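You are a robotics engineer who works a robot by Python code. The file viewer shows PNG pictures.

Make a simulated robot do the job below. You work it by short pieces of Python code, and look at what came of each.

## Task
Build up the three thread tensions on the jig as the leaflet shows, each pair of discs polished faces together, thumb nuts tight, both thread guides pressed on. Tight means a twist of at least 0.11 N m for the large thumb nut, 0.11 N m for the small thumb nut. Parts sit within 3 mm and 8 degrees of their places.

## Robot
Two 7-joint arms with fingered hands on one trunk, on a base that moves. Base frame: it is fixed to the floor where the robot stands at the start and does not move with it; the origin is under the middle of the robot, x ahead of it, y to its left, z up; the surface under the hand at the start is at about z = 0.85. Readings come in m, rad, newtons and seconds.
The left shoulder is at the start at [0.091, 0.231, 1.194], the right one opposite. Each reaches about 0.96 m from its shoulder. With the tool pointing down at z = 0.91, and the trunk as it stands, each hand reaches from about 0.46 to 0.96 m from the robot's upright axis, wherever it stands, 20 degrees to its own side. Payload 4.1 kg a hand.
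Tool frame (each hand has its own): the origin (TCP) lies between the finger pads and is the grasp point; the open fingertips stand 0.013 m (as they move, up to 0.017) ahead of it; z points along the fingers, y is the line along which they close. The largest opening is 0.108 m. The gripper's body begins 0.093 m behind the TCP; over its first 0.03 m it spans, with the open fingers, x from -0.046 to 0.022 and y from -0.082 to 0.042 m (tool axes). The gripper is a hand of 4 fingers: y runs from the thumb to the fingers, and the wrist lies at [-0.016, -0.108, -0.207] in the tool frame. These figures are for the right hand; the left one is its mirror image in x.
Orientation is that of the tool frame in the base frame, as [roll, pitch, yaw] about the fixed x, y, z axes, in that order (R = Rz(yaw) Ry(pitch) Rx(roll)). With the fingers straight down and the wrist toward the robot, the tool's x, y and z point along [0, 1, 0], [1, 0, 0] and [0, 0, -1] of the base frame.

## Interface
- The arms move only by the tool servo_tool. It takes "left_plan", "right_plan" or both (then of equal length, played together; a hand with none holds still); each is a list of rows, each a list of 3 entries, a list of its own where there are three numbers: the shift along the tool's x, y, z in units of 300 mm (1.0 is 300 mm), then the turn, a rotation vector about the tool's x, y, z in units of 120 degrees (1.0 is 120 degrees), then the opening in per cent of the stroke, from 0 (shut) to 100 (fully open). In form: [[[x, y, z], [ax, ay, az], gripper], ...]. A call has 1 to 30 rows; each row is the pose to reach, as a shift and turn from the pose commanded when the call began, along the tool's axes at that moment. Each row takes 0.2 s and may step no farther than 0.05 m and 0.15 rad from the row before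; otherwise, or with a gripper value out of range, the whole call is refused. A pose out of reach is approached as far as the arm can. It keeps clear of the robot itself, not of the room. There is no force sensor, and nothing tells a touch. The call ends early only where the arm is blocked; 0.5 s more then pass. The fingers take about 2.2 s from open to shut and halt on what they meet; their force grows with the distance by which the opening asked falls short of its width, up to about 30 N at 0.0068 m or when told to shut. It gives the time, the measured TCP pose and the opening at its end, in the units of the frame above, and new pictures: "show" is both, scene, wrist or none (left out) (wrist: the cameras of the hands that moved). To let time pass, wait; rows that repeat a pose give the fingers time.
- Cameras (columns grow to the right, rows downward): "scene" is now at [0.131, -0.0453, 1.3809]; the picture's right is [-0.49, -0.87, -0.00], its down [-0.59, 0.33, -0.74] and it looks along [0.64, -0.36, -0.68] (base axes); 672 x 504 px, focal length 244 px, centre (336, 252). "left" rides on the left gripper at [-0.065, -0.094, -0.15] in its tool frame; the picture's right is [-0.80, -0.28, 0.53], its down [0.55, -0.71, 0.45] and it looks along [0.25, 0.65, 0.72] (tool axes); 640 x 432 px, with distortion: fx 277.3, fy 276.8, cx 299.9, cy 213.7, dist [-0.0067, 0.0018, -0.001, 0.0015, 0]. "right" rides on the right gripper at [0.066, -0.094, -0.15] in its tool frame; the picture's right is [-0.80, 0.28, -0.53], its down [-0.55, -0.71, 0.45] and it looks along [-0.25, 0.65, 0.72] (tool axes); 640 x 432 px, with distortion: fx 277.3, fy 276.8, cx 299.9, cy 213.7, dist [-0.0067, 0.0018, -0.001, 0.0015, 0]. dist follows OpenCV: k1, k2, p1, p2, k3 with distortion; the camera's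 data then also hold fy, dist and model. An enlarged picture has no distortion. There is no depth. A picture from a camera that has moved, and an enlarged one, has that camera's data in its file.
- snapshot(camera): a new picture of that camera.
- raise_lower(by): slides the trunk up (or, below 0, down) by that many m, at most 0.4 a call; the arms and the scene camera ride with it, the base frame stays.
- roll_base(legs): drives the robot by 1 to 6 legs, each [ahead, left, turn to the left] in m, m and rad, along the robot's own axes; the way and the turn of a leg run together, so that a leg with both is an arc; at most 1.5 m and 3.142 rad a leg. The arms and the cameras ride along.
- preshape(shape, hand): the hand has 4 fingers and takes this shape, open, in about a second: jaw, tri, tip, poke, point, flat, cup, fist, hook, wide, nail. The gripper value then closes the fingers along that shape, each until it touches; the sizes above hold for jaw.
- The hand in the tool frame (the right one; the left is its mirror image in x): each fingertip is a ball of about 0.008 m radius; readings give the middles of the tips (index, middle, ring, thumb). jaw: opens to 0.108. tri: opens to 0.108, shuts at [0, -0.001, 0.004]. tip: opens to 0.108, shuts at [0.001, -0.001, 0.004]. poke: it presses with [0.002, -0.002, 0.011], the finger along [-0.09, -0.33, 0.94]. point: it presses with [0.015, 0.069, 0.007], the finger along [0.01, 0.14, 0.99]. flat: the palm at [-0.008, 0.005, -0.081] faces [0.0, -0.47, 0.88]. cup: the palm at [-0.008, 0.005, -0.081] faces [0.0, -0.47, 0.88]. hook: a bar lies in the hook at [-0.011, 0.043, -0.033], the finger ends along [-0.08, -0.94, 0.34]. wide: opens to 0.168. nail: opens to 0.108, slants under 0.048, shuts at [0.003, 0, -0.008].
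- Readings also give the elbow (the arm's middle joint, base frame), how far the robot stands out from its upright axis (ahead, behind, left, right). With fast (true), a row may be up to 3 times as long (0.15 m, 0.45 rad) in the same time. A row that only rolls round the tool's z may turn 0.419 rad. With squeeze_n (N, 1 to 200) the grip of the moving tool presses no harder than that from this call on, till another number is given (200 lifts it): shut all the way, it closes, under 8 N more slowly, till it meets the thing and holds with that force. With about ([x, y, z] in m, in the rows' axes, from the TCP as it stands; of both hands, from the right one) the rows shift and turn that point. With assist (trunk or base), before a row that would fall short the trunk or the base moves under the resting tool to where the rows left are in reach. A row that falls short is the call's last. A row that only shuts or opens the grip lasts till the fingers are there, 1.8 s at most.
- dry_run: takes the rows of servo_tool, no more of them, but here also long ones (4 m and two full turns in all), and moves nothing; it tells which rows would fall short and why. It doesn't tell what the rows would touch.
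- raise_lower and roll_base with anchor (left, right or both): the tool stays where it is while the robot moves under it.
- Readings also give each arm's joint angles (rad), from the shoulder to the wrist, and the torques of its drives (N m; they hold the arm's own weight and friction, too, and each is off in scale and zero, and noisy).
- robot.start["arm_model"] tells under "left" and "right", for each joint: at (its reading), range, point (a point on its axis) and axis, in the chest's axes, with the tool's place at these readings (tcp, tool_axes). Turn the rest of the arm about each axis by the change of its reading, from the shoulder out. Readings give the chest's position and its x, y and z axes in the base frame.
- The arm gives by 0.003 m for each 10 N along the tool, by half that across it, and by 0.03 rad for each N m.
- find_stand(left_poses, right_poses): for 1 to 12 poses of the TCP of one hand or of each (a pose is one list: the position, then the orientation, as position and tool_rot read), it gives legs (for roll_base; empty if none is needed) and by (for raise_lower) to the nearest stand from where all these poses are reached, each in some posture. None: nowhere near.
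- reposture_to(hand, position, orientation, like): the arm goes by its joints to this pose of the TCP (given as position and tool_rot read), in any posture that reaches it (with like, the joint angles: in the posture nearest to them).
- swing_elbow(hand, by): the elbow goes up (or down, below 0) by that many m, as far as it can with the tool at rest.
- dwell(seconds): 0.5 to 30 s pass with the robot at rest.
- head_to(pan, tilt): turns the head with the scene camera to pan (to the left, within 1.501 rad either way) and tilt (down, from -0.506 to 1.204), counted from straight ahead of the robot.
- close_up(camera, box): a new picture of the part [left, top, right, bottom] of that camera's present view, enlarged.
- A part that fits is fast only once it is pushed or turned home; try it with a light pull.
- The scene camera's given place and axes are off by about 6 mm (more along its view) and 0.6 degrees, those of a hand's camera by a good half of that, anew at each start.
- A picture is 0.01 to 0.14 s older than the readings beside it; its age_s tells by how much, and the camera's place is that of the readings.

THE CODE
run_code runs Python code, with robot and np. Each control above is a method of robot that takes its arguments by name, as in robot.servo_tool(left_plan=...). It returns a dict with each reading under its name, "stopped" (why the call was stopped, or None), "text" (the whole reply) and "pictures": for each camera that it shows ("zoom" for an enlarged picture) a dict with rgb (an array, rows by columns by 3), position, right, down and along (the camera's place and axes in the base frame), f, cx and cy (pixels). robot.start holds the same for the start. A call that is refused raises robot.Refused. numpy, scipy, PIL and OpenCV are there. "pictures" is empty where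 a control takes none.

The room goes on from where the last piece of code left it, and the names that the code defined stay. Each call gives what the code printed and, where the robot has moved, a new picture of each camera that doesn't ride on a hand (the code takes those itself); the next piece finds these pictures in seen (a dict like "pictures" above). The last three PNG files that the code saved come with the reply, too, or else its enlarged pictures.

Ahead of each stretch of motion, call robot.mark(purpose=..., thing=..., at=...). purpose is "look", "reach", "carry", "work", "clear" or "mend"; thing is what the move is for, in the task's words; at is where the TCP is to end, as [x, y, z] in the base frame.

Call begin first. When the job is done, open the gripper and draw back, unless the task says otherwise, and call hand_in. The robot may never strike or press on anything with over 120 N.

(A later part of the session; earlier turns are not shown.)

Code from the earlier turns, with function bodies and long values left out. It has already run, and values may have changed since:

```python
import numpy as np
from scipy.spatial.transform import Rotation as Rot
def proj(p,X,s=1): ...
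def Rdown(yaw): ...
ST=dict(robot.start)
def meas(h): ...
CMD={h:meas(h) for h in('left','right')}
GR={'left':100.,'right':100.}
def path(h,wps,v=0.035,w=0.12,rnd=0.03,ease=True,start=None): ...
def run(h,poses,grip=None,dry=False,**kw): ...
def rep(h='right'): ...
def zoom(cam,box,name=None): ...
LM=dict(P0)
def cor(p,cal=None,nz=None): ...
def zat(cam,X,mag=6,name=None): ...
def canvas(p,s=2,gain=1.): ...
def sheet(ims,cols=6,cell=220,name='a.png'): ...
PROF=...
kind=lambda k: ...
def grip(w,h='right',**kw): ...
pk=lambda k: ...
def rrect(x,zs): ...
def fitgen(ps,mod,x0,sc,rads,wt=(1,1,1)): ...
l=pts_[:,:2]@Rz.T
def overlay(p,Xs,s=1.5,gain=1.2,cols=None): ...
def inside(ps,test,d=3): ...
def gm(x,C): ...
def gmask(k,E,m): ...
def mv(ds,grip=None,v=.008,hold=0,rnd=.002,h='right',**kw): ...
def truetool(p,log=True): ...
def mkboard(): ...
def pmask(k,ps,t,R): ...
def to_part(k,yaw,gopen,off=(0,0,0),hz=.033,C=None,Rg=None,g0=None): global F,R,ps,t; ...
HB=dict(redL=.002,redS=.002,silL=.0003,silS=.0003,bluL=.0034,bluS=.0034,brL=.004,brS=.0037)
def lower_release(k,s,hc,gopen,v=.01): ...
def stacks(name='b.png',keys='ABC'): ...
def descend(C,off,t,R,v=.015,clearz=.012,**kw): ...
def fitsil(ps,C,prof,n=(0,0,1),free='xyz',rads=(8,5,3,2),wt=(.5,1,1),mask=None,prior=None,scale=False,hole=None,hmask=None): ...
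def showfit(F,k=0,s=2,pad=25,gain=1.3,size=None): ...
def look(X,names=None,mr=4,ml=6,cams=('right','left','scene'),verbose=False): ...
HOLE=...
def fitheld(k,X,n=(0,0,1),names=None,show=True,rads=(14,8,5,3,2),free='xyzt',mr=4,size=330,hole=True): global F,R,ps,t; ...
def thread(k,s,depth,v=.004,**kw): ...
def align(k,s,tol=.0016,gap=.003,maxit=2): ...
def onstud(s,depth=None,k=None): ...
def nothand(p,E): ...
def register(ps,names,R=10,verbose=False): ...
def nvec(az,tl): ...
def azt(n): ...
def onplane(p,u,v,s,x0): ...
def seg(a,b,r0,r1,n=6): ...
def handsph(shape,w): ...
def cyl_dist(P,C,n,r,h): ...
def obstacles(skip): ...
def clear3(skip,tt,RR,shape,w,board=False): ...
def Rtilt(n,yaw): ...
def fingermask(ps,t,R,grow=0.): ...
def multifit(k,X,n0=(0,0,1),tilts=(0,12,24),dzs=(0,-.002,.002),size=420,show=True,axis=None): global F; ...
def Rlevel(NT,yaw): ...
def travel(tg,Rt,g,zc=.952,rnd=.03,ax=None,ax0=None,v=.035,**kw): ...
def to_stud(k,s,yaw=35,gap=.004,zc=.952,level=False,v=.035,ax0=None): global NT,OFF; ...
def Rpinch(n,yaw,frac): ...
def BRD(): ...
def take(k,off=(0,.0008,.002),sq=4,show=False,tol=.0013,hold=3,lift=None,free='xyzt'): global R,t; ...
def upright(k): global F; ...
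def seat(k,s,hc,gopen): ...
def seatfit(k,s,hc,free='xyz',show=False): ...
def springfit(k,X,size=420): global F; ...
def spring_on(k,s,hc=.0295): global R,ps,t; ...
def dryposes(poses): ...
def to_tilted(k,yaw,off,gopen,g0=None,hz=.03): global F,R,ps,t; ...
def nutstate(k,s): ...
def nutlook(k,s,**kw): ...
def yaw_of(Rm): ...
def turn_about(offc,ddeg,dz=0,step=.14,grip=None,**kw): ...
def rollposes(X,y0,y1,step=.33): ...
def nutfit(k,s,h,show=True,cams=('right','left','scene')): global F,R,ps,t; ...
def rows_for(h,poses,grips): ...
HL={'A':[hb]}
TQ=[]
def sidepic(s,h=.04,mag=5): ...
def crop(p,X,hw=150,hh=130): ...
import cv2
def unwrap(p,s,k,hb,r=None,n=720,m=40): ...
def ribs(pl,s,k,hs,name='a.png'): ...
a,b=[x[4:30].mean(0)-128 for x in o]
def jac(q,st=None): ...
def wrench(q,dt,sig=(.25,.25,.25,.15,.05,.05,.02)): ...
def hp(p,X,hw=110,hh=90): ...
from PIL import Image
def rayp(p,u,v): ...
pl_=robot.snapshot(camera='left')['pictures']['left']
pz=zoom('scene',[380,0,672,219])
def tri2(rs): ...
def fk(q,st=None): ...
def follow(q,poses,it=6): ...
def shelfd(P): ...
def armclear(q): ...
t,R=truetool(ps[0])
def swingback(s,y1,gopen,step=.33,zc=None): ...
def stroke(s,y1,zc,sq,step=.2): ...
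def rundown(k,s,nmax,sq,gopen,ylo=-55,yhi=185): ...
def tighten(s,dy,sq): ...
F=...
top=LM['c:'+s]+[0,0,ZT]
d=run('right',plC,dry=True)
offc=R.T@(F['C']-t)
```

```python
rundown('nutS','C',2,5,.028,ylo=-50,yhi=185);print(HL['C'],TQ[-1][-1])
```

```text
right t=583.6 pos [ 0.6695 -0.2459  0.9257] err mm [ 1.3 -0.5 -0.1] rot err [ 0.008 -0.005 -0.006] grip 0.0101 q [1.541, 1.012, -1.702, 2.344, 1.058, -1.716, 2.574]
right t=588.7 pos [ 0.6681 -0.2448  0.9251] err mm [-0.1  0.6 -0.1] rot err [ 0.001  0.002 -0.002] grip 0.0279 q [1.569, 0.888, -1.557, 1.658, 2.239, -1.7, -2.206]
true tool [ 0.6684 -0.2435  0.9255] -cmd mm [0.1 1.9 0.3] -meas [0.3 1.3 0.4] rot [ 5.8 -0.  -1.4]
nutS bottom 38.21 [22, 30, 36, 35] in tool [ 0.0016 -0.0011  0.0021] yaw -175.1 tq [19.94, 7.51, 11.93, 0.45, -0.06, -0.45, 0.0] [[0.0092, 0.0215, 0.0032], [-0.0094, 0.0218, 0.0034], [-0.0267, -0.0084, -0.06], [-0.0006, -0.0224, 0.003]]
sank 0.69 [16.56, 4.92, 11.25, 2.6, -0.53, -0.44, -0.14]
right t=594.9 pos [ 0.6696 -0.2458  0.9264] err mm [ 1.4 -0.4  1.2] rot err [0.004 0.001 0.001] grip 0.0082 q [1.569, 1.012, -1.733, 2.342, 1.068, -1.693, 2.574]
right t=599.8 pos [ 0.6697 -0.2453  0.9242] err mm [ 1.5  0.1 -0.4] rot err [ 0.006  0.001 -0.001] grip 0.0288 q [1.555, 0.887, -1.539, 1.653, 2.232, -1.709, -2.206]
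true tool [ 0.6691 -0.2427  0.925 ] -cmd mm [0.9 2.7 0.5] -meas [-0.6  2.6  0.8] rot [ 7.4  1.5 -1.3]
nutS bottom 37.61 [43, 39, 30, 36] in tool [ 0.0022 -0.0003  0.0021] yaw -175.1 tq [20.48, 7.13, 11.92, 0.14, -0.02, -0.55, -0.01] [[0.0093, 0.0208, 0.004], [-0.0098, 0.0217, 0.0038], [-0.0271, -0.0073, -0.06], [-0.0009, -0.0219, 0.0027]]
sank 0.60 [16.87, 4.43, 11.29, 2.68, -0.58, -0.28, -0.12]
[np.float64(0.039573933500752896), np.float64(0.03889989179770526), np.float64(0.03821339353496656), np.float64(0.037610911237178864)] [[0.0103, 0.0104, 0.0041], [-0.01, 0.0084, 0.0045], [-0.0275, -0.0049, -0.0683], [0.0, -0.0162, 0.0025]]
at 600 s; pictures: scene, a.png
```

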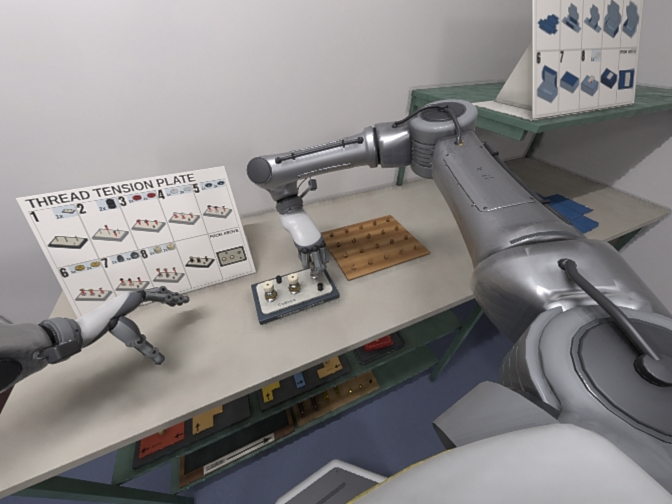

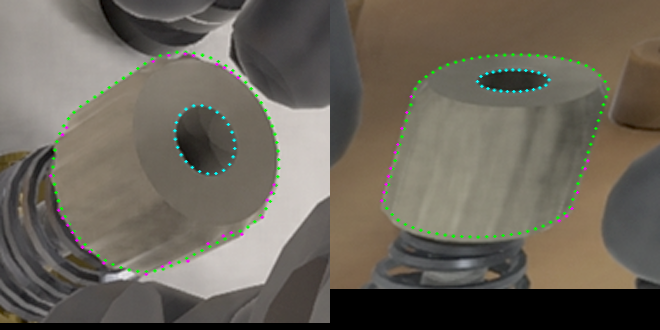

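```python
rundown('nutS','C',2,5,.028,ylo=-50,yhi=185);print(HL['C'],TQ[-1][-1])
```

```text
right t=605.8 pos [ 0.6688 -0.2458  0.9259] err mm [ 0.6 -0.4  1.4] rot err [ 0.001 -0.003 -0.001] grip 0.0092 q [1.553, 1.014, -1.712, 2.344, 1.063, -1.709, 2.571]
right t=611.0 pos [ 0.6703 -0.2449  0.9236] err mm [ 2.1  0.5 -0.3] rot err [0.006 0.002 0.002] grip 0.0274 q [1.553, 0.888, -1.536, 1.655, 2.229, -1.712, -2.206]
true tool [ 0.6694 -0.2434  0.9247] -cmd mm [1.2 2.  0.7] -meas [-0.9  1.5  1.1] rot [ 6.8 -1.3  3.9]
nutS bottom 37.00 [43, 32, 29, 36] in tool [ 0.0016 -0.0001  0.0024] yaw -174.8 tq [19.95, 7.07, 12.04, 0.0, -0.05, -0.5, 0.02] [[0.0094, 0.0217, 0.0048], [-0.0098, 0.0221, 0.0035], [-0.0263, -0.0082, -0.0598], [-0.0008, -0.0225, 0.0032]]
sank 0.61 [16.29, 5.65, 10.86, 1.78, -0.91, -0.69, -0.07]
right t=617.2 pos [ 0.6701 -0.2451  0.9235] err mm [ 1.9  0.3 -0.4] rot err [-0.003 -0.004 -0.004] grip 0.0125 q [1.529, 1.005, -1.693, 2.34, 1.056, -1.733, 2.571]
right t=621.8 pos [ 0.6687 -0.2452  0.925 ] err mm [0.5 0.2 1.7] rot err [0.001 0.004 0.001] grip 0.028 q [1.559, 0.883, -1.552, 1.653, 2.231, -1.703, -2.21]
true tool [ 0.6687 -0.2429  0.9246] -cmd mm [0.4 2.5 1.3] -meas [-0.   2.3 -0.4] rot [3.4 2.4 0.9]
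nutS bottom 36.34 [51, 41, 20, 36] in tool [ 0.0021 -0.0008  0.0031] yaw -174.9 tq [20.63, 7.01, 11.81, -0.15, -0.03, -0.59, -0.02] [[0.0109, 0.0218, 0.0045], [-0.0087, 0.0218, 0.0036], [-0.0268, -0.0065, -0.0607], [-0.0008, -0.0232, 0.0031]]
sank 0.67 [16.16, 5.4, 11.75, 2.49, -0.77, -0.64, -0.07]
[np.float64(0.039573933500752896), np.float64(0.03889989179770526), np.float64(0.03821339353496656), np.float64(0.037610911237178864), np.float64(0.037002272078519256), np.float64(0.03633714499720254)] [[0.0088, 0.0111, 0.0049], [-0.0097, 0.0112, 0.0041], [-0.0272, -0.0049, -0.0686], [-0.0004, -0.0152, 0.002]]
at 622 s; pictures: scene, a.png
```

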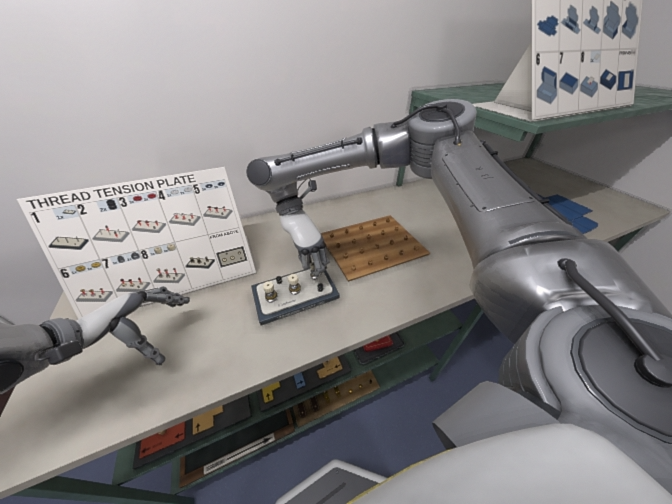

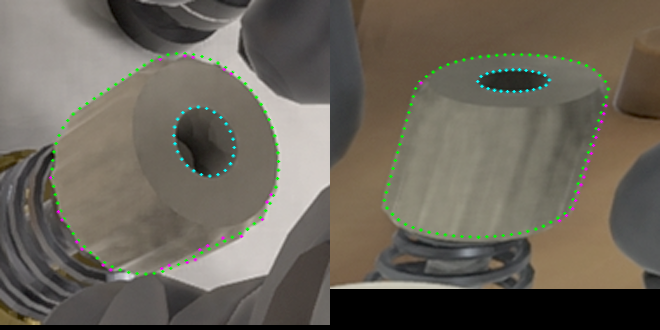

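```python
z=LM['c:C'][2]+.0360+.007+.003
stroke('C',15,z,7);print(ST['right_joint torques'],ST['right_fingertips'])
PC0=sidepic('C',mag=6);h=nutfit('nutS','C',.036,cams=('right','left'))
```

```text
right t=626.8 pos [ 0.6696 -0.2468  0.9248] err mm [ 1.4 -1.4  1.4] rot err [ 0.008 -0.     0.002] grip 0.0109 q [1.487, 1.328, -1.826, 2.384, 0.607, -0.906, 1.532]
[14.1, 5.66, 10.6, 3.9, -0.58, -0.05, -0.02] [[0.009, 0.0108, 0.0038], [-0.0089, 0.0113, 0.0054], [-0.0277, -0.0053, -0.0709], [-0.0004, -0.0161, 0.0031]]
true tool [ 0.6704 -0.2454  0.9246] -cmd mm [ 2.1 -0.   1.2] -meas [ 0.8  1.4 -0.2] rot [8.8 1.1 2.1]
nutS bottom 35.97 [25, 26, 36, 36] in tool [ 0.0007 -0.0006  0.0034] yaw 15.1 tq [14.1, 5.66, 10.6, 3.9, -0.58, -0.05, -0.02] [[0.009, 0.0108, 0.0038], [-0.0089, 0.0113, 0.0054], [-0.0277, -0.0053, -0.0709], [-0.0004, -0.0161, 0.0031]]
at 627 s; pictures: scene, a.png
```

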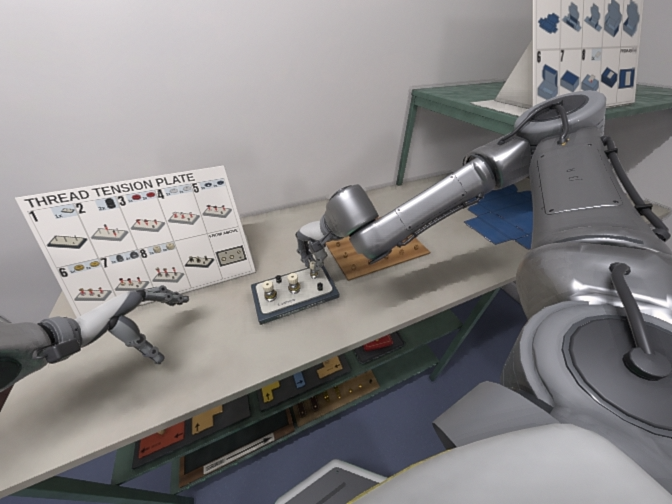

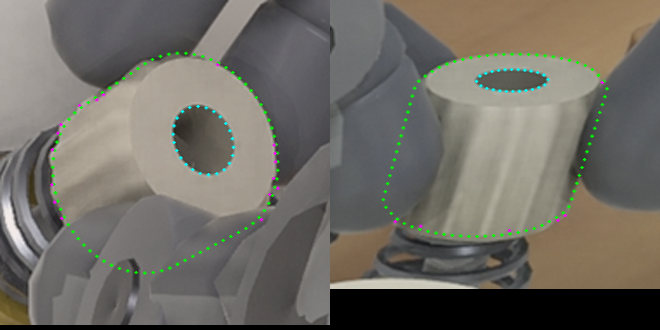

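```python
tighten('C',16,20)
tq1=np.array(ST['right_joint torques']);q1=np.array(ST['right_joint angles'])
PC1=sidepic('C',mag=6);X=LM['c:C']+[0,0,.042]
sheet([canvas(dict(rgb=crop(p,X,110,100)),2.7,1.6) for p in (PC0,PC1)],2,600,'b.png')
o=ribs([PC0,PC1],'C','nutS',[.03597]*2)
```

```text
right t=628.3 pos [ 0.6707 -0.2459  0.925 ] err mm [ 2.5 -0.5  1.6] rot err [ 0.011 -0.003 -0.   ] grip 0.0095 q [1.489, 1.26, -1.808, 2.412, 0.618, -1.154, 1.813]
[14.87, 4.53, 11.17, 4.13, -0.67, 0.14, 0.04] [[0.0104, 0.0089, 0.0038], [-0.0062, 0.0105, 0.0055], [-0.0277, -0.0053, -0.0709], [-0.0001, -0.0149, 0.002]]
at 628 s; pictures: scene, b.png, a.png
```

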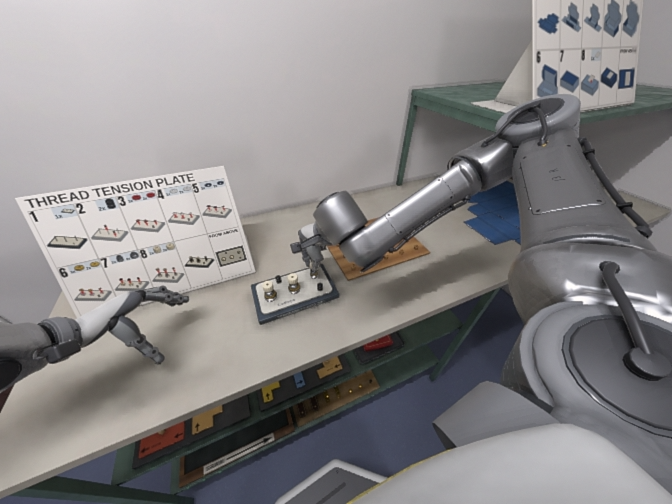

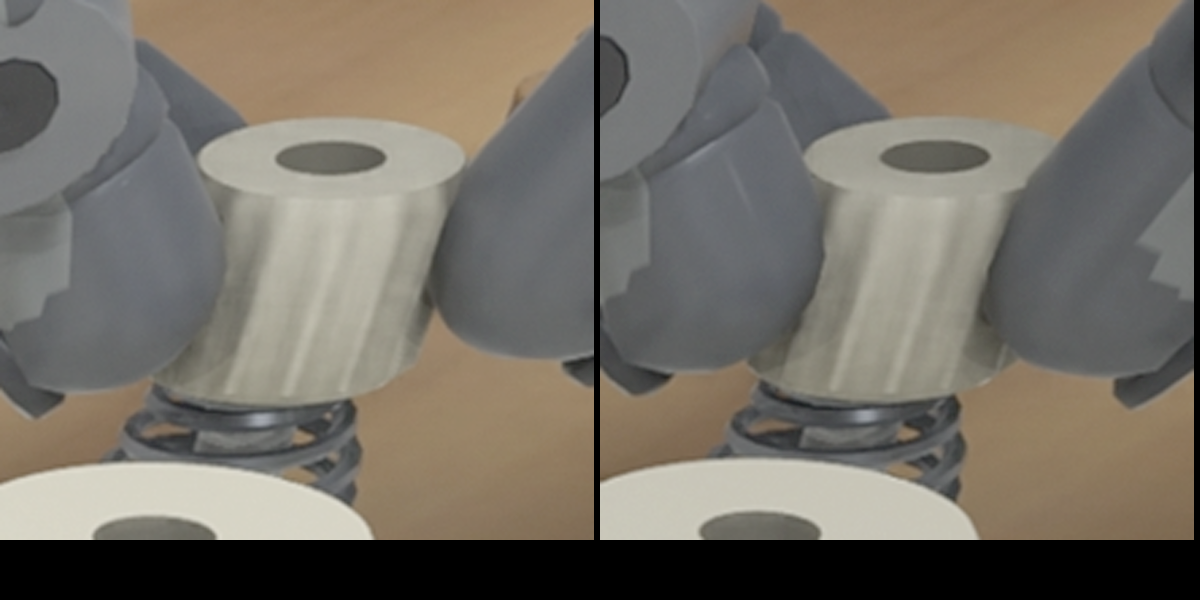

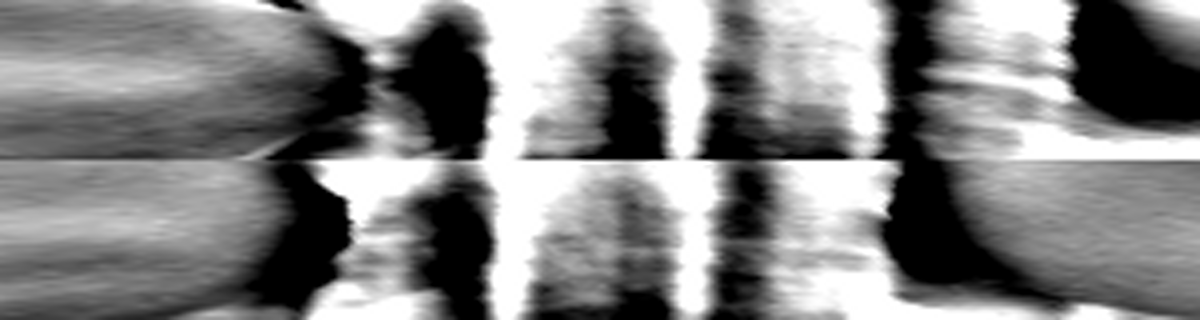

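```python
tighten('C',17,27)
tq1=np.array(ST['right_joint torques']);q1=np.array(ST['right_joint angles'])
PC2=sidepic('C',mag=6)
tc,Rc=CMD['right'];robot.mark(purpose='clear',thing='small thumb nut',at=(tc+[0,0,.06]).tolist())
grip(.030);tq2=np.array(ST['right_joint torques']);rep();print(tq1,tq2);print(wrench(q1,tq1-tq2))
PC3=sidepic('C',mag=6)
sheet([canvas(dict(rgb=crop(p,X,110,100)),1.8,1.6) for p in (PC1,PC2,PC3)],3,400,'b.png')
o=ribs([PC0,PC1,PC2,PC3],'C','nutS',[.03597]*4)
```

```text
right t=629.8 pos [ 0.6697 -0.2466  0.9234] err mm [ 1.5 -1.2 -0. ] rot err [-0.001 -0.001  0.003] grip 0.0078 q [1.517, 1.173, -1.792, 2.419, 0.721, -1.391, 2.079]
[15.85, 5.46, 11.16, 2.21, -0.92, -0.38, 0.04] [[0.0104, 0.0089, 0.0038], [-0.0091, 0.0091, 0.0041], [-0.0277, -0.0053, -0.0709], [-0.0003, -0.0138, 0.0015]]
right t=631.5 pos [ 0.6694 -0.2467  0.9236] err mm [ 1.2 -1.3  0.2] rot err [-0.002 -0.001  0.003] grip 0.0311 q [1.518, 1.173, -1.792, 2.419, 0.724, -1.393, 2.08]
[15.85  5.46 11.16  2.21 -0.92 -0.38  0.04] [15.34  5.76 10.91  2.14 -1.   -0.39 -0.02]
(array([-0.307,  0.512,  0.68 , -0.055,  0.087, -0.119]), array([0.428, 0.406, 0.51 , 0.085, 0.083, 0.054]), array([-0.31,  0.22, -0.05,  0.08, -0.04,  0.  ,  0.  ]), array([ 0.668, -0.244,  0.926]))
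at 632 s; pictures: scene, b.png, a.png
```

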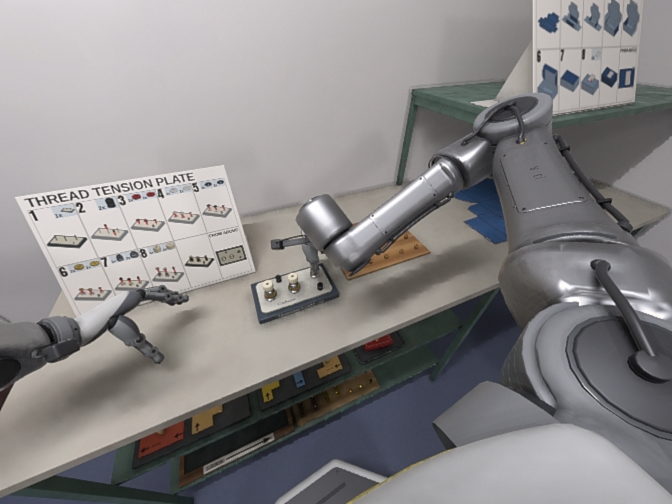

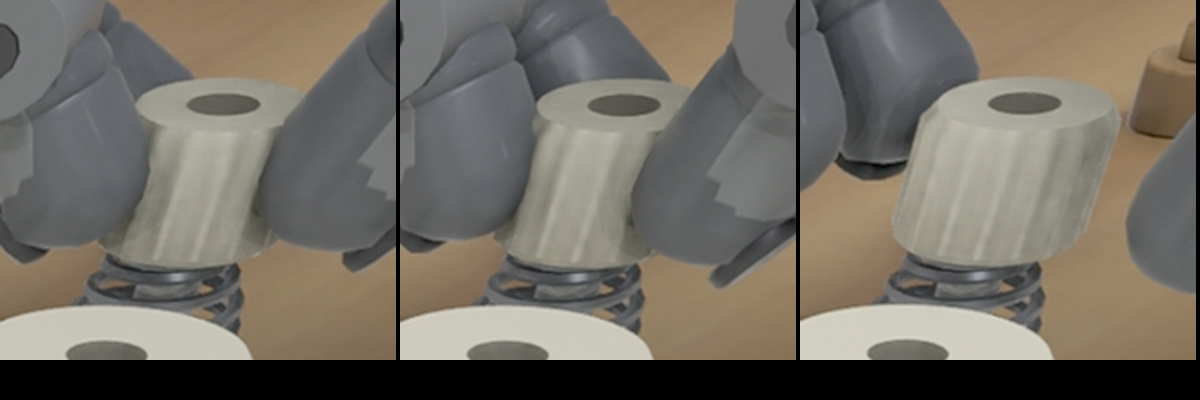

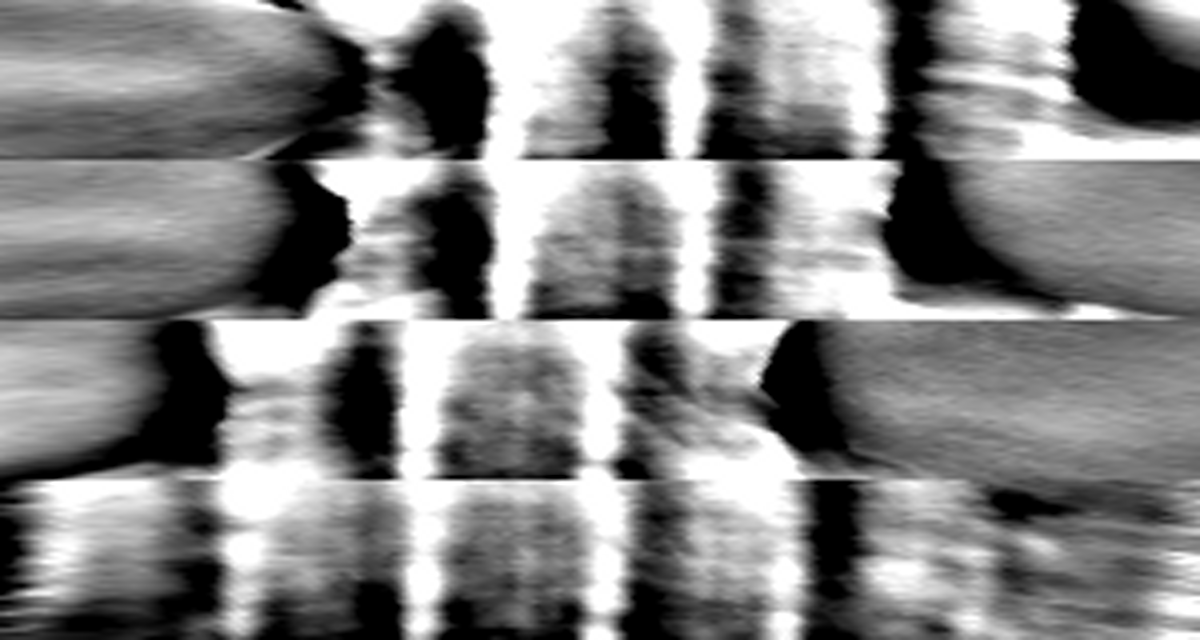

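```python
robot.mark(purpose='work',thing='small thumb nut',at=[0.6696,-0.2449,0.924])
swingback('C',28,.028);PC4=sidepic('C',mag=6);tq0=np.array(ST['right_joint torques'])
stroke('C',12,z,30,step=.1);PC5=sidepic('C',mag=6);print(ST['right_joint torques'],ST['right_fingertips'])
sheet([canvas(dict(rgb=crop(p,X,110,100)),1.8,1.6) for p in (PC3,PC4,PC5)],3,400,'b.png')
o=ribs([PC3,PC4,PC5],'C','nutS',[.03597]*3)
```

```text
right t=633.0 pos [ 0.6692 -0.2456  0.9239] err mm [ 1.  -0.2  0.5] rot err [ 0.001 -0.005 -0.004] grip 0.0297 q [1.518, 1.356, -1.881, 2.347, 0.639, -0.714, 1.304]
right t=635.5 pos [ 0.6685 -0.2474  0.9223] err mm [ 0.3 -2.  -1.1] rot err [ 0.006 -0.001 -0.003] grip 0.0064 q [1.473, 1.314, -1.822, 2.389, 0.588, -0.96, 1.593]
[16.54, 4.44, 15.1, 2.13, -1.68, 0.8, 0.19] [[0.0133, 0.009, 0.0038], [-0.0121, 0.0031, -0.0002], [-0.0266, -0.0066, -0.0688], [0.0013, -0.0116, 0.0019]]
at 636 s; pictures: scene, b.png, a.png
```

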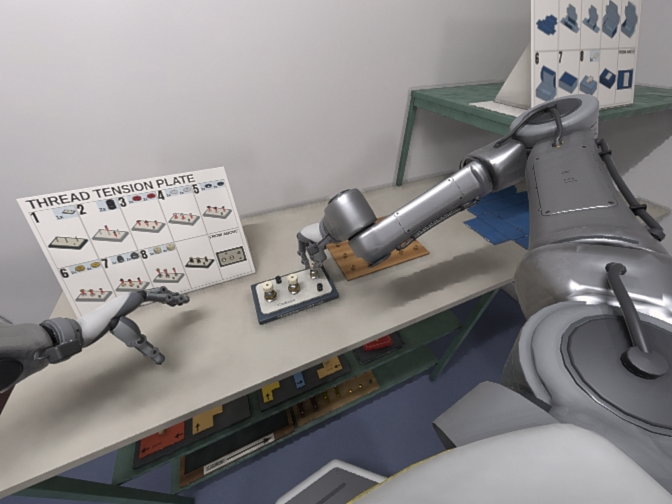

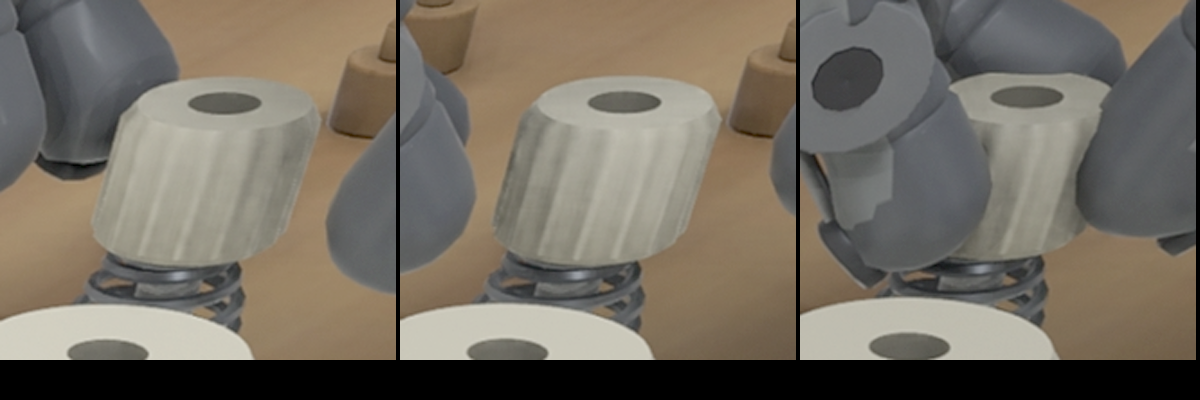

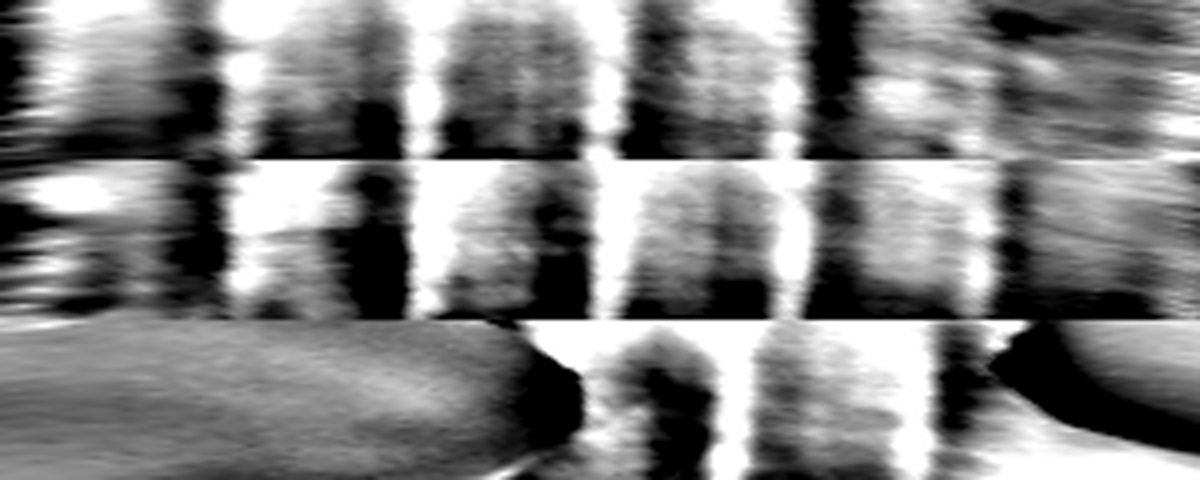

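```python
tq1=np.array(ST['right_joint torques']);q1=np.array(ST['right_joint angles'])
grip(.028);tq2=np.array(ST['right_joint torques']);print(wrench(q1,tq1-tq2))
PC6=sidepic('C',mag=6);h=nutfit('nutS','C',.036,cams=('right','left'),show=False)
tc,Rc=CMD['right'];run('right',[(tc,Rc)]*2,0,squeeze_n=15);rep();print(ST['right_joint torques'],ST['right_fingertips']);PC7=sidepic('C',mag=6)
tighten('C',9,15);PC8=sidepic('C',mag=6)
sheet([canvas(dict(rgb=crop(p,X,110,100)),1.8,1.6) for p in (PC6,PC7,PC8)],3,400,'b.png')
o=ribs([PC5,PC6,PC7,PC8],'C','nutS',[.03597]*4)
```

```text
(array([ 3.86 ,  5.09 ,  2.612, -0.064,  0.123, -0.041]), array([0.466, 0.428, 0.544, 0.081, 0.083, 0.05 ]), array([ 0.18,  0.25, -0.94,  0.06, -0.07,  0.02,  0.01]), array([ 0.666, -0.246,  0.925]))
true tool [ 0.6698 -0.2457  0.924 ] -cmd mm [ 1.5 -0.3  0.6] -meas [ 1.  -0.6 -0.6] rot [ 4.2 -1.3 -2.4]
nutS bottom 35.99 [36, 35, 36, 36] in tool [0.0008 0.0001 0.0028] yaw 11.9 tq [13.96, 6.3, 11.26, 2.25, -0.84, -0.05, -0.06] [[0.0093, 0.0209, 0.0055], [-0.0088, 0.0221, 0.0047], [-0.0275, -0.007, -0.0603], [-0.001, -0.0233, 0.003]]
right t=638.7 pos [ 0.6684 -0.2451  0.9243] err mm [0.2 0.3 0.9] rot err [ 0.004  0.    -0.   ] grip 0.01 q [1.477, 1.311, -1.822, 2.389, 0.592, -0.96, 1.592]
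[14.05, 6.43, 11.5, 1.87, -0.88, -0.09, -0.02] [[0.0089, 0.0108, 0.0033], [-0.0103, 0.0111, 0.0052], [-0.0268, -0.0069, -0.0628], [-0.0001, -0.0145, 0.0031]]
right t=640.0 pos [ 0.6684 -0.2448  0.9245] err mm [0.2 0.6 1.1] rot err [ 0.006 -0.001  0.006] grip 0.009 q [1.496, 1.278, -1.827, 2.407, 0.602, -1.086, 1.747]
[14.68, 5.73, 10.75, 2.62, -0.71, -0.37, 0.02] [[0.0095, 0.01, 0.0034], [-0.0103, 0.0111, 0.0052], [-0.0269, -0.004, -0.0708], [-0.0001, -0.0145, 0.0031]]
at 640 s; pictures: scene, b.png, a.png
```

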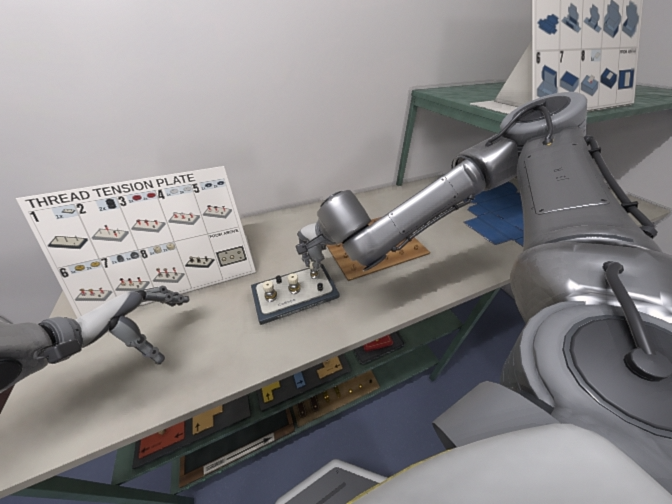

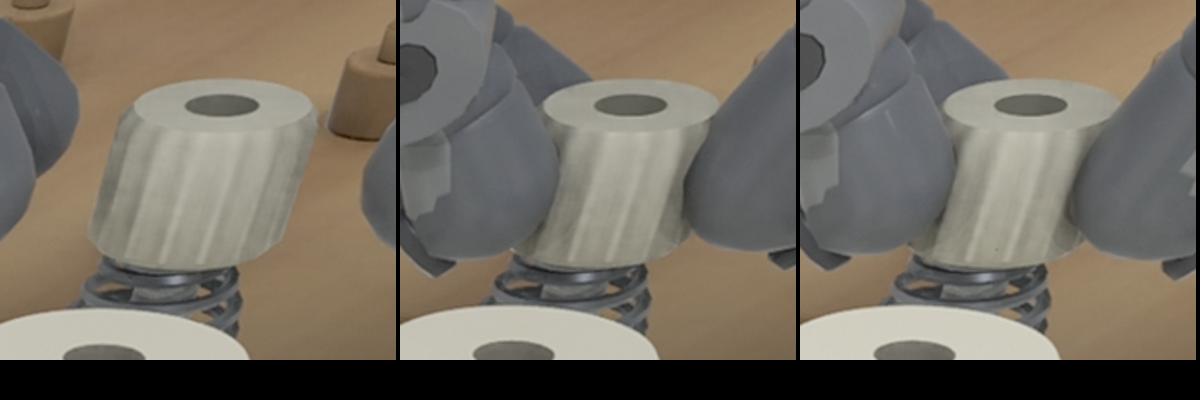

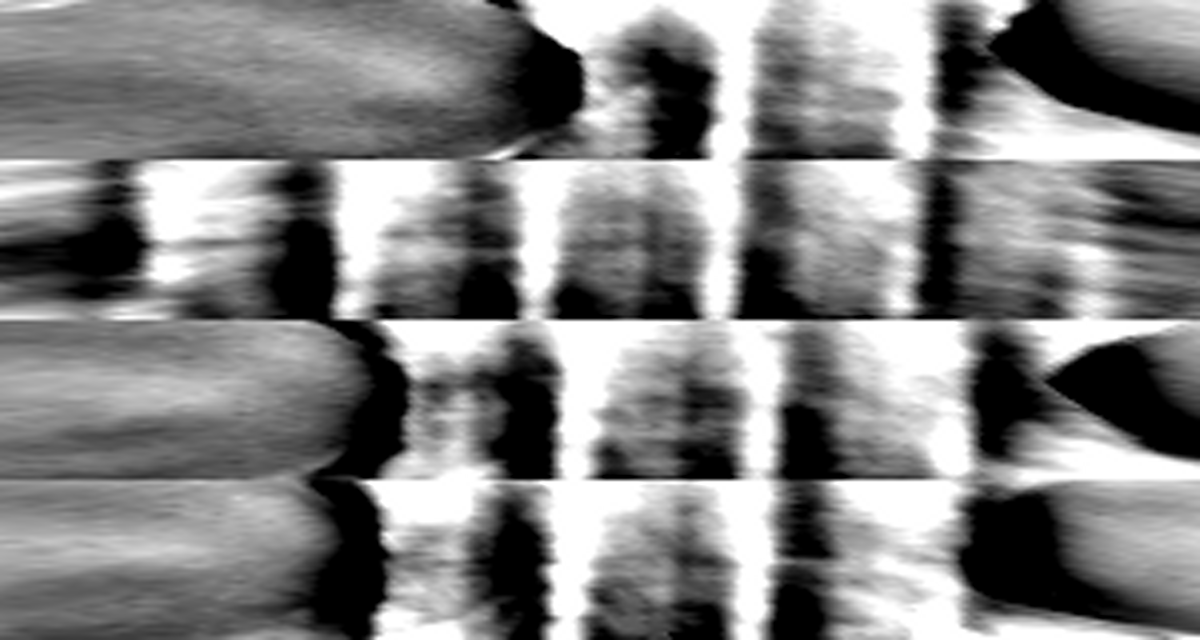

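```python
def holeoff(p,s,k,hb):
    c=cor(p);Xh=LM['c:'+s]+[0,0,hb+2*HB[kind(k)]];u,v=proj(c,Xh);g=cv2.GaussianBlur(p['rgb'].astype(np.float32).mean(2),(0,0),.8)
    a=np.linspace(0,2*np.pi,40,endpoint=False);ring=lambda r:np.array([proj(c,Xh+[r*np.cos(x),r*np.sin(x),0]) for x in a])
    ri,ro=ring(.0029),ring(.0038);best=[]
    from scipy.ndimage import map_coordinates as mc
    for du in np.arange(-12,12.1,.25):
        for dv in np.arange(-10,10.1,.5):
            best.append((np.clip(mc(g,[ro[:,1]+dv,ro[:,0]+du],order=1)-mc(g,[ri[:,1]+dv,ri[:,0]+du],order=1),-10,45).mean(),du,dv))
    return max(best)
def ribphase(p,s,k,hb,r):
    sc,du,dv=holeoff(p,s,k,hb);c=cor(p);X0=LM['c:'+s];d=c['position']-X0;az=np.arctan2(d[1],d[0]);A=np.arange(-60,60.1,.5);zs=np.linspace(hb+.008,hb+.002,12)
    UV=np.array([[proj(c,X0+[r*np.cos(az+np.radians(a)),r*np.sin(az+np.radians(a)),z]) for a in A] for z in zs],np.float32)+np.float32([du,dv])
    im=cv2.remap(p['rgb'].astype(np.float32).mean(2),UV[...,0].copy(),UV[...,1].copy(),cv2.INTER_LINEAR);g=im.mean(0)
    from scipy.ndimage import gaussian_filter1d as gf
    hp_=gf(g,1.5)-gf(g,7);from scipy.signal import find_peaks
    pk,_=find_peaks(hp_,height=1.2,distance=20)
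    return round(float(sc),1),du,dv,[(float(A[i]),round(float(hp_[i]),1)) for i in pk if -32<A[i]<40]
for nm in ['PC0','PC1','PC2','PC3','PC4','PC5','PC6','PC7','PC8']: print(nm,ribphase(globals()[nm],'C','nutS',.03597,.0091))
for nm in ['PB0','PB1','PB4','PB5']: print(nm,ribphase(globals()[nm],'B','nutL2',.0358,.0125))
for nm in ['P0','P1','P3']: print(nm,ribphase(globals()[nm],'A','nutL1',.0358,.0125))
```

```text
PC0 (45.0, np.float64(0.5), np.float64(-1.0), [(-27.0, 4.2), (-12.0, 10.0), (10.0, 10.8), (21.0, 2.4), (32.0, 8.2)])
PC1 (43.9, np.float64(1.25), np.float64(-1.5), [(-31.0, 4.8), (-12.5, 11.2), (-1.0, 1.4), (10.5, 8.9), (21.5, 2.7), (32.0, 6.9)])
PC2 (42.9, np.float64(0.75), np.float64(-1.5), [(-23.0, 10.9), (-0.5, 8.4), (19.0, 3.6)])
PC3 (44.5, np.float64(1.5), np.float64(-2.0), [(-23.0, 8.8), (-10.5, 1.4), (-0.5, 7.9), (11.5, 1.7), (21.5, 6.6)])
PC4 (44.2, np.float64(1.5), np.float64(-2.5), [(-22.5, 9.4), (0.0, 8.8), (22.5, 8.9), (33.0, 1.3)])
PC5 (42.0, np.float64(3.0), np.float64(-5.5), [(-2.0, 6.5), (14.5, 9.5), (25.0, 1.7), (36.5, 8.1)])
PC6 (44.4, np.float64(-0.5), np.float64(-1.0), [(-29.0, 8.4), (-7.0, 9.4), (4.0, 1.6), (15.5, 8.8), (26.5, 1.8), (37.5, 5.7)])
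PC7 (43.6, np.float64(4.25), np.float64(-1.0), [(-27.5, 4.1), (-7.5, 10.5), (3.5, 1.5), (15.0, 9.3), (26.0, 1.8), (37.0, 7.7)])
PC8 (44.8, np.float64(4.75), np.float64(-1.5), [(-30.5, 5.8), (-9.0, 10.5), (2.5, 1.8), (13.5, 10.1), (25.5, 2.5), (35.5, 7.1)])
PB0 (44.8, np.float64(-1.0), np.float64(0.0), [(-24.0, 4.8), (-9.0, 12.5), (2.0, 2.8), (13.5, 9.1), (24.0, 3.0), (36.0, 7.5)])
PB1 (44.8, np.float64(-6.75), np.float64(-1.5), [(-23.0, 2.2), (-13.0, 9.3), (-1.5, 3.0), (9.0, 10.0), (20.0, 4.2)])
PB4 (45.0, np.float64(-1.0), np.float64(-3.0), [(-27.5, 2.1), (-17.5, 10.7), (-6.5, 3.6), (5.0, 10.5), (15.5, 3.6), (27.5, 8.6), (37.5, 2.0)])
PB5 (44.9, np.float64(-3.0), np.float64(5.0), [(-18.0, 9.5), (-6.0, 2.6), (4.5, 9.8), (16.0, 4.6)])
P0 (31.0, np.float64(0.75), np.float64(-0.5), [(-10.0, 5.6), (11.5, 3.0), (23.5, 3.7)])
P1 (31.3, np.float64(0.25), np.float64(0.0), [(-10.5, 3.6), (1.5, 1.6), (12.0, 3.3), (33.0, 2.9)])
P3 (45.0, np.float64(0.25), np.float64(-1.0), [(-15.5, 6.9), (-3.5, 2.0), (6.5, 4.0), (18.0, 2.6), (30.0, 3.3)])
at 640 s; pictures: none, as the robot has not moved
```

```python
tighten('C',38,24)
tq1=np.array(ST['right_joint torques']);q1=np.array(ST['right_joint angles']);e1=Rot.from_matrix(meas('right')[1]@CMD['right'][1].T).as_rotvec()
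PC9=sidepic('C',mag=6)
grip(.030);tq2=np.array(ST['right_joint torques']);rep();print(tq1,tq2);print(wrench(q1,tq1-tq2))
PC10=sidepic('C',mag=6)
for nm in ['PC8','PC9','PC10']: print(nm,ribphase(globals()[nm],'C','nutS',.03597,.0091))
sheet([canvas(dict(rgb=crop(p,X,110,100)),1.8,1.6) for p in (PC8,PC9,PC10)],3,400,'b.png')
```

```text
right t=642.3 pos [ 0.6675 -0.2466  0.9226] err mm [-0.7 -1.2 -0.8] rot err [-0.001  0.002  0.005] grip 0.0073 q [1.52, 1.082, -1.745, 2.391, 0.88, -1.588, 2.337]
[18.15, 5.08, 13.56, -1.14, -2.19, -0.24, 0.41] [[0.0117, 0.012, 0.0041], [-0.0103, 0.0039, 0.0002], [-0.0269, -0.004, -0.0708], [0.0006, -0.012, 0.0025]]
right t=643.9 pos [ 0.6694 -0.2454  0.9228] err mm [ 1.2  0.  -0.6] rot err [0.003 0.001 0.001] grip 0.0325 q [1.52, 1.079, -1.744, 2.389, 0.88, -1.59, 2.342]
[18.15  5.08 13.56 -1.14 -2.19 -0.24  0.41] [15.53  6.33 10.9   1.7  -0.95 -0.47 -0.07]
(array([ 8.075,  3.624,  0.21 , -0.2  ,  0.234, -0.398]), array([0.414, 0.401, 0.502, 0.085, 0.081, 0.054]), array([-0.36,  0.79, -0.57,  0.3 , -0.09,  0.04,  0.01]), array([ 0.666, -0.244,  0.926]))
PC8 (44.8, np.float64(4.75), np.float64(-1.5), [(-30.5, 5.8), (-9.0, 10.5), (2.5, 1.8), (13.5, 10.1), (25.5, 2.5), (35.5, 7.1)])
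PC9 (32.5, np.float64(-8.25), np.float64(3.5), [(-13.0, 7.6), (8.5, 3.7)])
PC10 (40.5, np.float64(-4.5), np.float64(-4.5), [(-11.0, 6.7), (1.0, 1.4), (11.5, 5.2), (32.0, 2.6)])
at 644 s; pictures: scene, b.png
```

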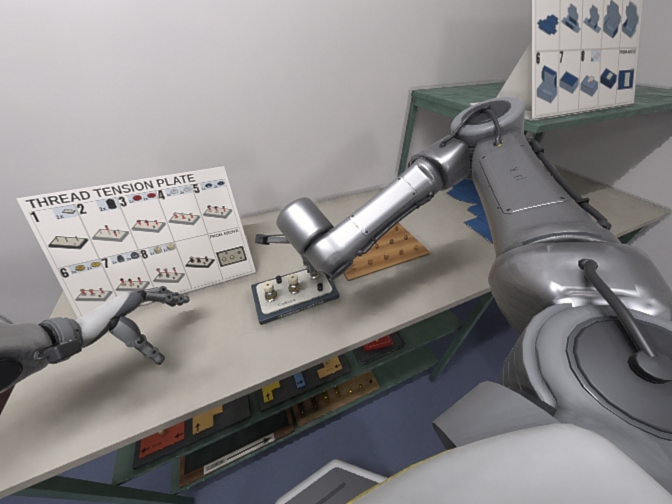

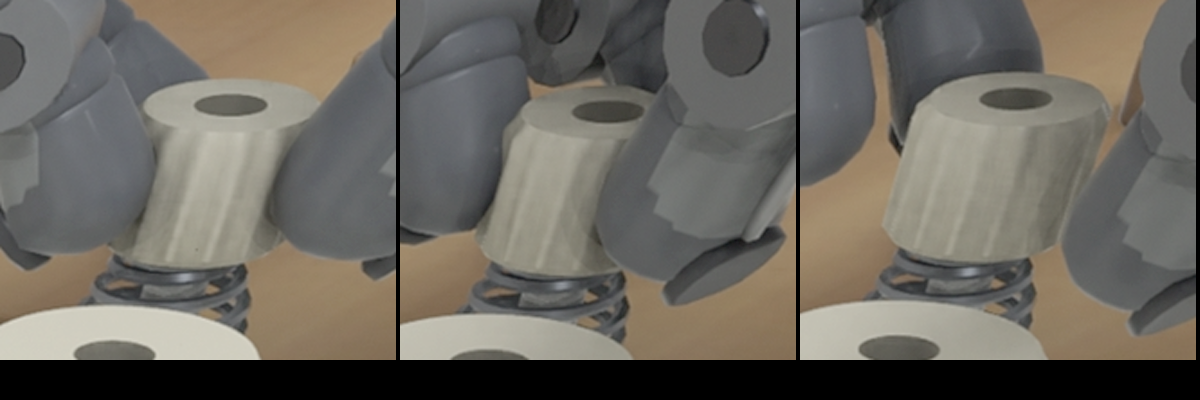

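```python
tc,Rc=CMD['right'];end=np.array([.62,-.32,1.03]);Re=Rdown(np.radians(-5))
pl=path('right',[(tc+[0,0,.05],Rc),(end,Re)],rnd=.02,v=.03)
gs=[GR['right'] if p[0][2]<tc[2]+.03 else 100 for p in pl]
print(len(pl),min(armclear(q) for q in follow(ST['right_joint angles'],pl)))
d=run('right',pl,gs,dry=True);assert 'every row' in d['text'],d['text']
robot.mark(purpose='clear',thing='small thumb nut',at=end.tolist())
run('right',pl,gs);rep()
stacks()
pz=zat('scene',LM['c:B']+[0,0,.015],6);pr=zat('right',LM['c:B']+[0,0,.015],2.2);pl_=zat('left',LM['c:B']+[0,0,.015],3)
Image.fromarray(np.hstack([pr['rgb'],pl_['rgb']])).save('a.png');Image.fromarray(pz['rgb']).save('c.png')
```

```text
8 0.1616494483329048
Traceback (most recent call last):
  File "code181", line 5, in <module>
    d=run('right',pl,gs,dry=True);assert 'every row' in d['text'],d['text']
                                         ^^^^^^^^^^^^^^^^^^^^^^^^
AssertionError: right hand would fall short: row 6, 7, 8 (row 6: joint 3, 4 at its end (1 is at the shoulder); short by 0.013 m and 0.052 rad; another posture of the arm reaches the last pose; with assist the robot looks for a place from which the rows are in reach)
right fingertips at the last pose, as now bent (base frame): [[0.645, -0.313, 1.026], [0.643, -0.331, 1.026], [0.611, -0.346, 1.09], [0.597, -0.319, 1.027]]
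at 644 s; pictures: scene
```

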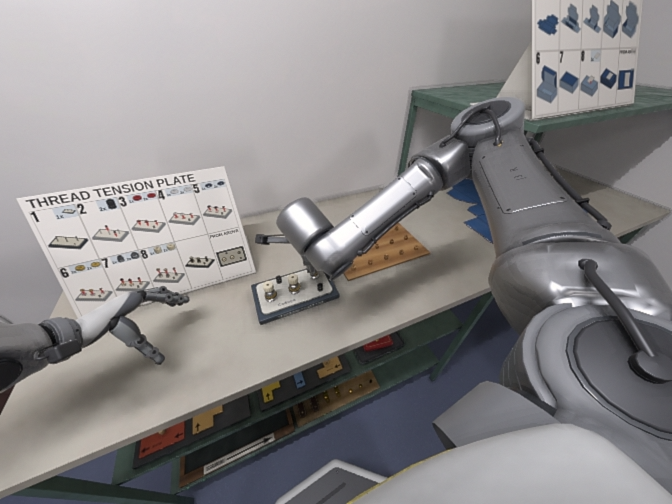

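```python
tc,Rc=CMD['right'];end=np.array([.67,-.37,1.01]);Re=Rdown(np.radians(5))
pl=path('right',[(tc+[0,0,.055],Rc),(end,Re)],rnd=.02,v=.025)
gs=[GR['right'] if p[0][2]<tc[2]+.035 else 100 for p in pl]
cl=min(armclear(q) for q in follow(ST['right_joint angles'],pl));print(len(pl),cl);assert cl>.08
d=run('right',pl,gs,dry=True);assert 'every row' in d['text'],d['text']
robot.mark(purpose='clear',thing='small thumb nut',at=end.tolist())
run('right',pl,gs);rep()
stacks()
pz=zat('scene',LM['c:B']+[0,0,.015],6);pr=zat('right',LM['c:B']+[0,0,.015],2.2);pl_=zat('left',LM['c:B']+[0,0,.015],3)
Image.fromarray(np.hstack([pr['rgb'],pl_['rgb']])).save('a.png');Image.fromarray(pz['rgb']).save('c.png')
```

```text
10 0.16042768443954636
right t=646.7 pos [ 0.6722 -0.3705  1.0106] err mm [ 2.2 -0.5  0.6] rot err [-0.     0.002 -0.001] grip 0.1041 q [1.576, 1.656, -1.702, 2.386, 0.99, -0.908, 1.239]
at 647 s; pictures: scene, b.png, a.png, c.png
```

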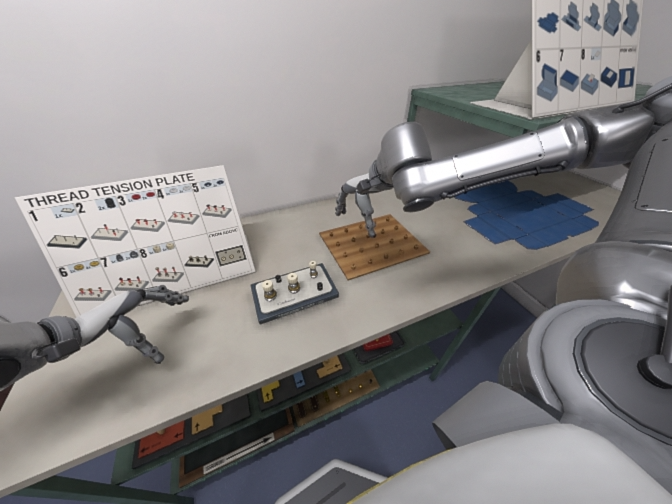

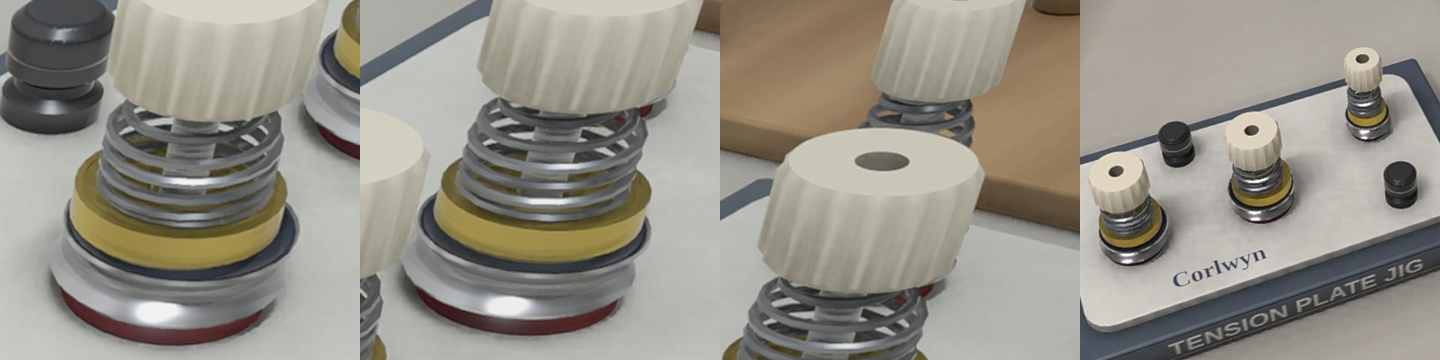

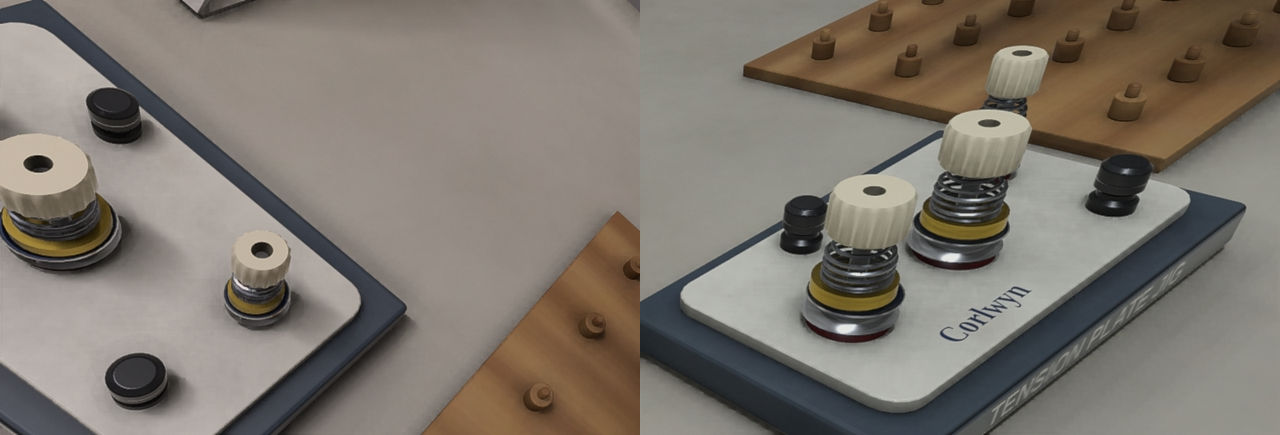

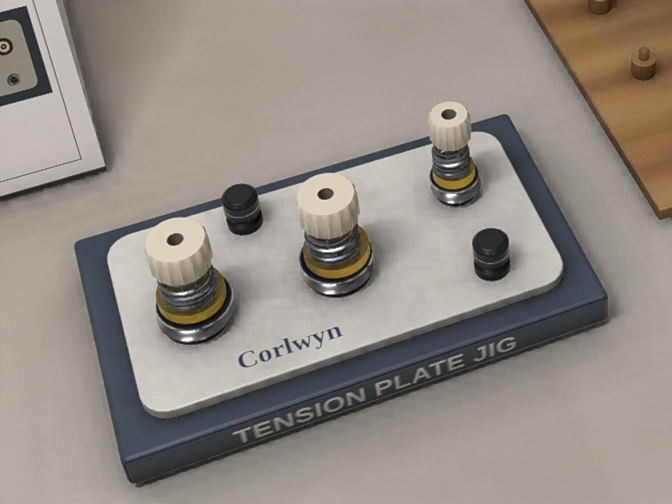

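```python
for kk,ss,r_ in (('nutL1','A',.0125),('nutL2','B',.0125),('nutS','C',.0091)):
    Xn=LM['c:'+ss]+[0,0,.0359+HB[kind(kk)]];ps=look(Xn,cams=('left','scene'))
    Fn=fitsil(ps,Xn,PROF[kind(kk)],free='xyzt',rads=(8,5,3,2),wt=(1,1),hole=HOLE[kind(kk)])
    print(kk,'bottom %.2f'%((Fn['C'][2]-LM['c:'+ss][2]-HB[kind(kk)])*1e3),'off',((Fn['C']-Xn)[:2]*1e3).round(1),azt(Fn['n']),ribphase(sidepic(ss,mag=6),ss,kk,.0359,r_)[3])
b=zoom('scene',[305,195,445,300]);l=zoom('scene',[10,150,270,345]);Image.fromarray(np.hstack([b['rgb'],l['rgb']])).save('a.png')
print(ST['robot x, y, heading'],ST['left_position'],ST['left_grip_width'],ST['right_position'],ST['right_grip_width'])
```

```text
Traceback (most recent call last):
  File "code183", line 3, in <module>
    Fn=fitsil(ps,Xn,PROF[kind(kk)],free='xyzt',rads=(8,5,3,2),wt=(1,1),hole=HOLE[kind(kk)])
  File "code58", line 15, in fitsil
    p,q=ps[k],qs[k];P,m=hull(q,*mod(x,j),N=80 if j==0 else 36);E,g,ok=edges(p,P,m,rad if j==0 else min(rad,6),wt)
                                                                      ~~~~~^^^^^^^^^^^^^^^^^^^^^^^^^^^^^^^^^^^^^^
  File "code19", line 25, in edges
    G=np.linalg.norm(gaussian_filter1d(pr,2,axis=1,order=1)*wt,axis=2)*4
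                     ~~~~~~~~~~~~~~~~~~~~~~~~~~~~~~~~~~~~~~^~~
ValueError: operands could not be broadcast together with shapes (80,81,3) (2,)
at 647 s; pictures: 1972_zoom.png, 1973_zoom.png, 1974_zoom.png
```

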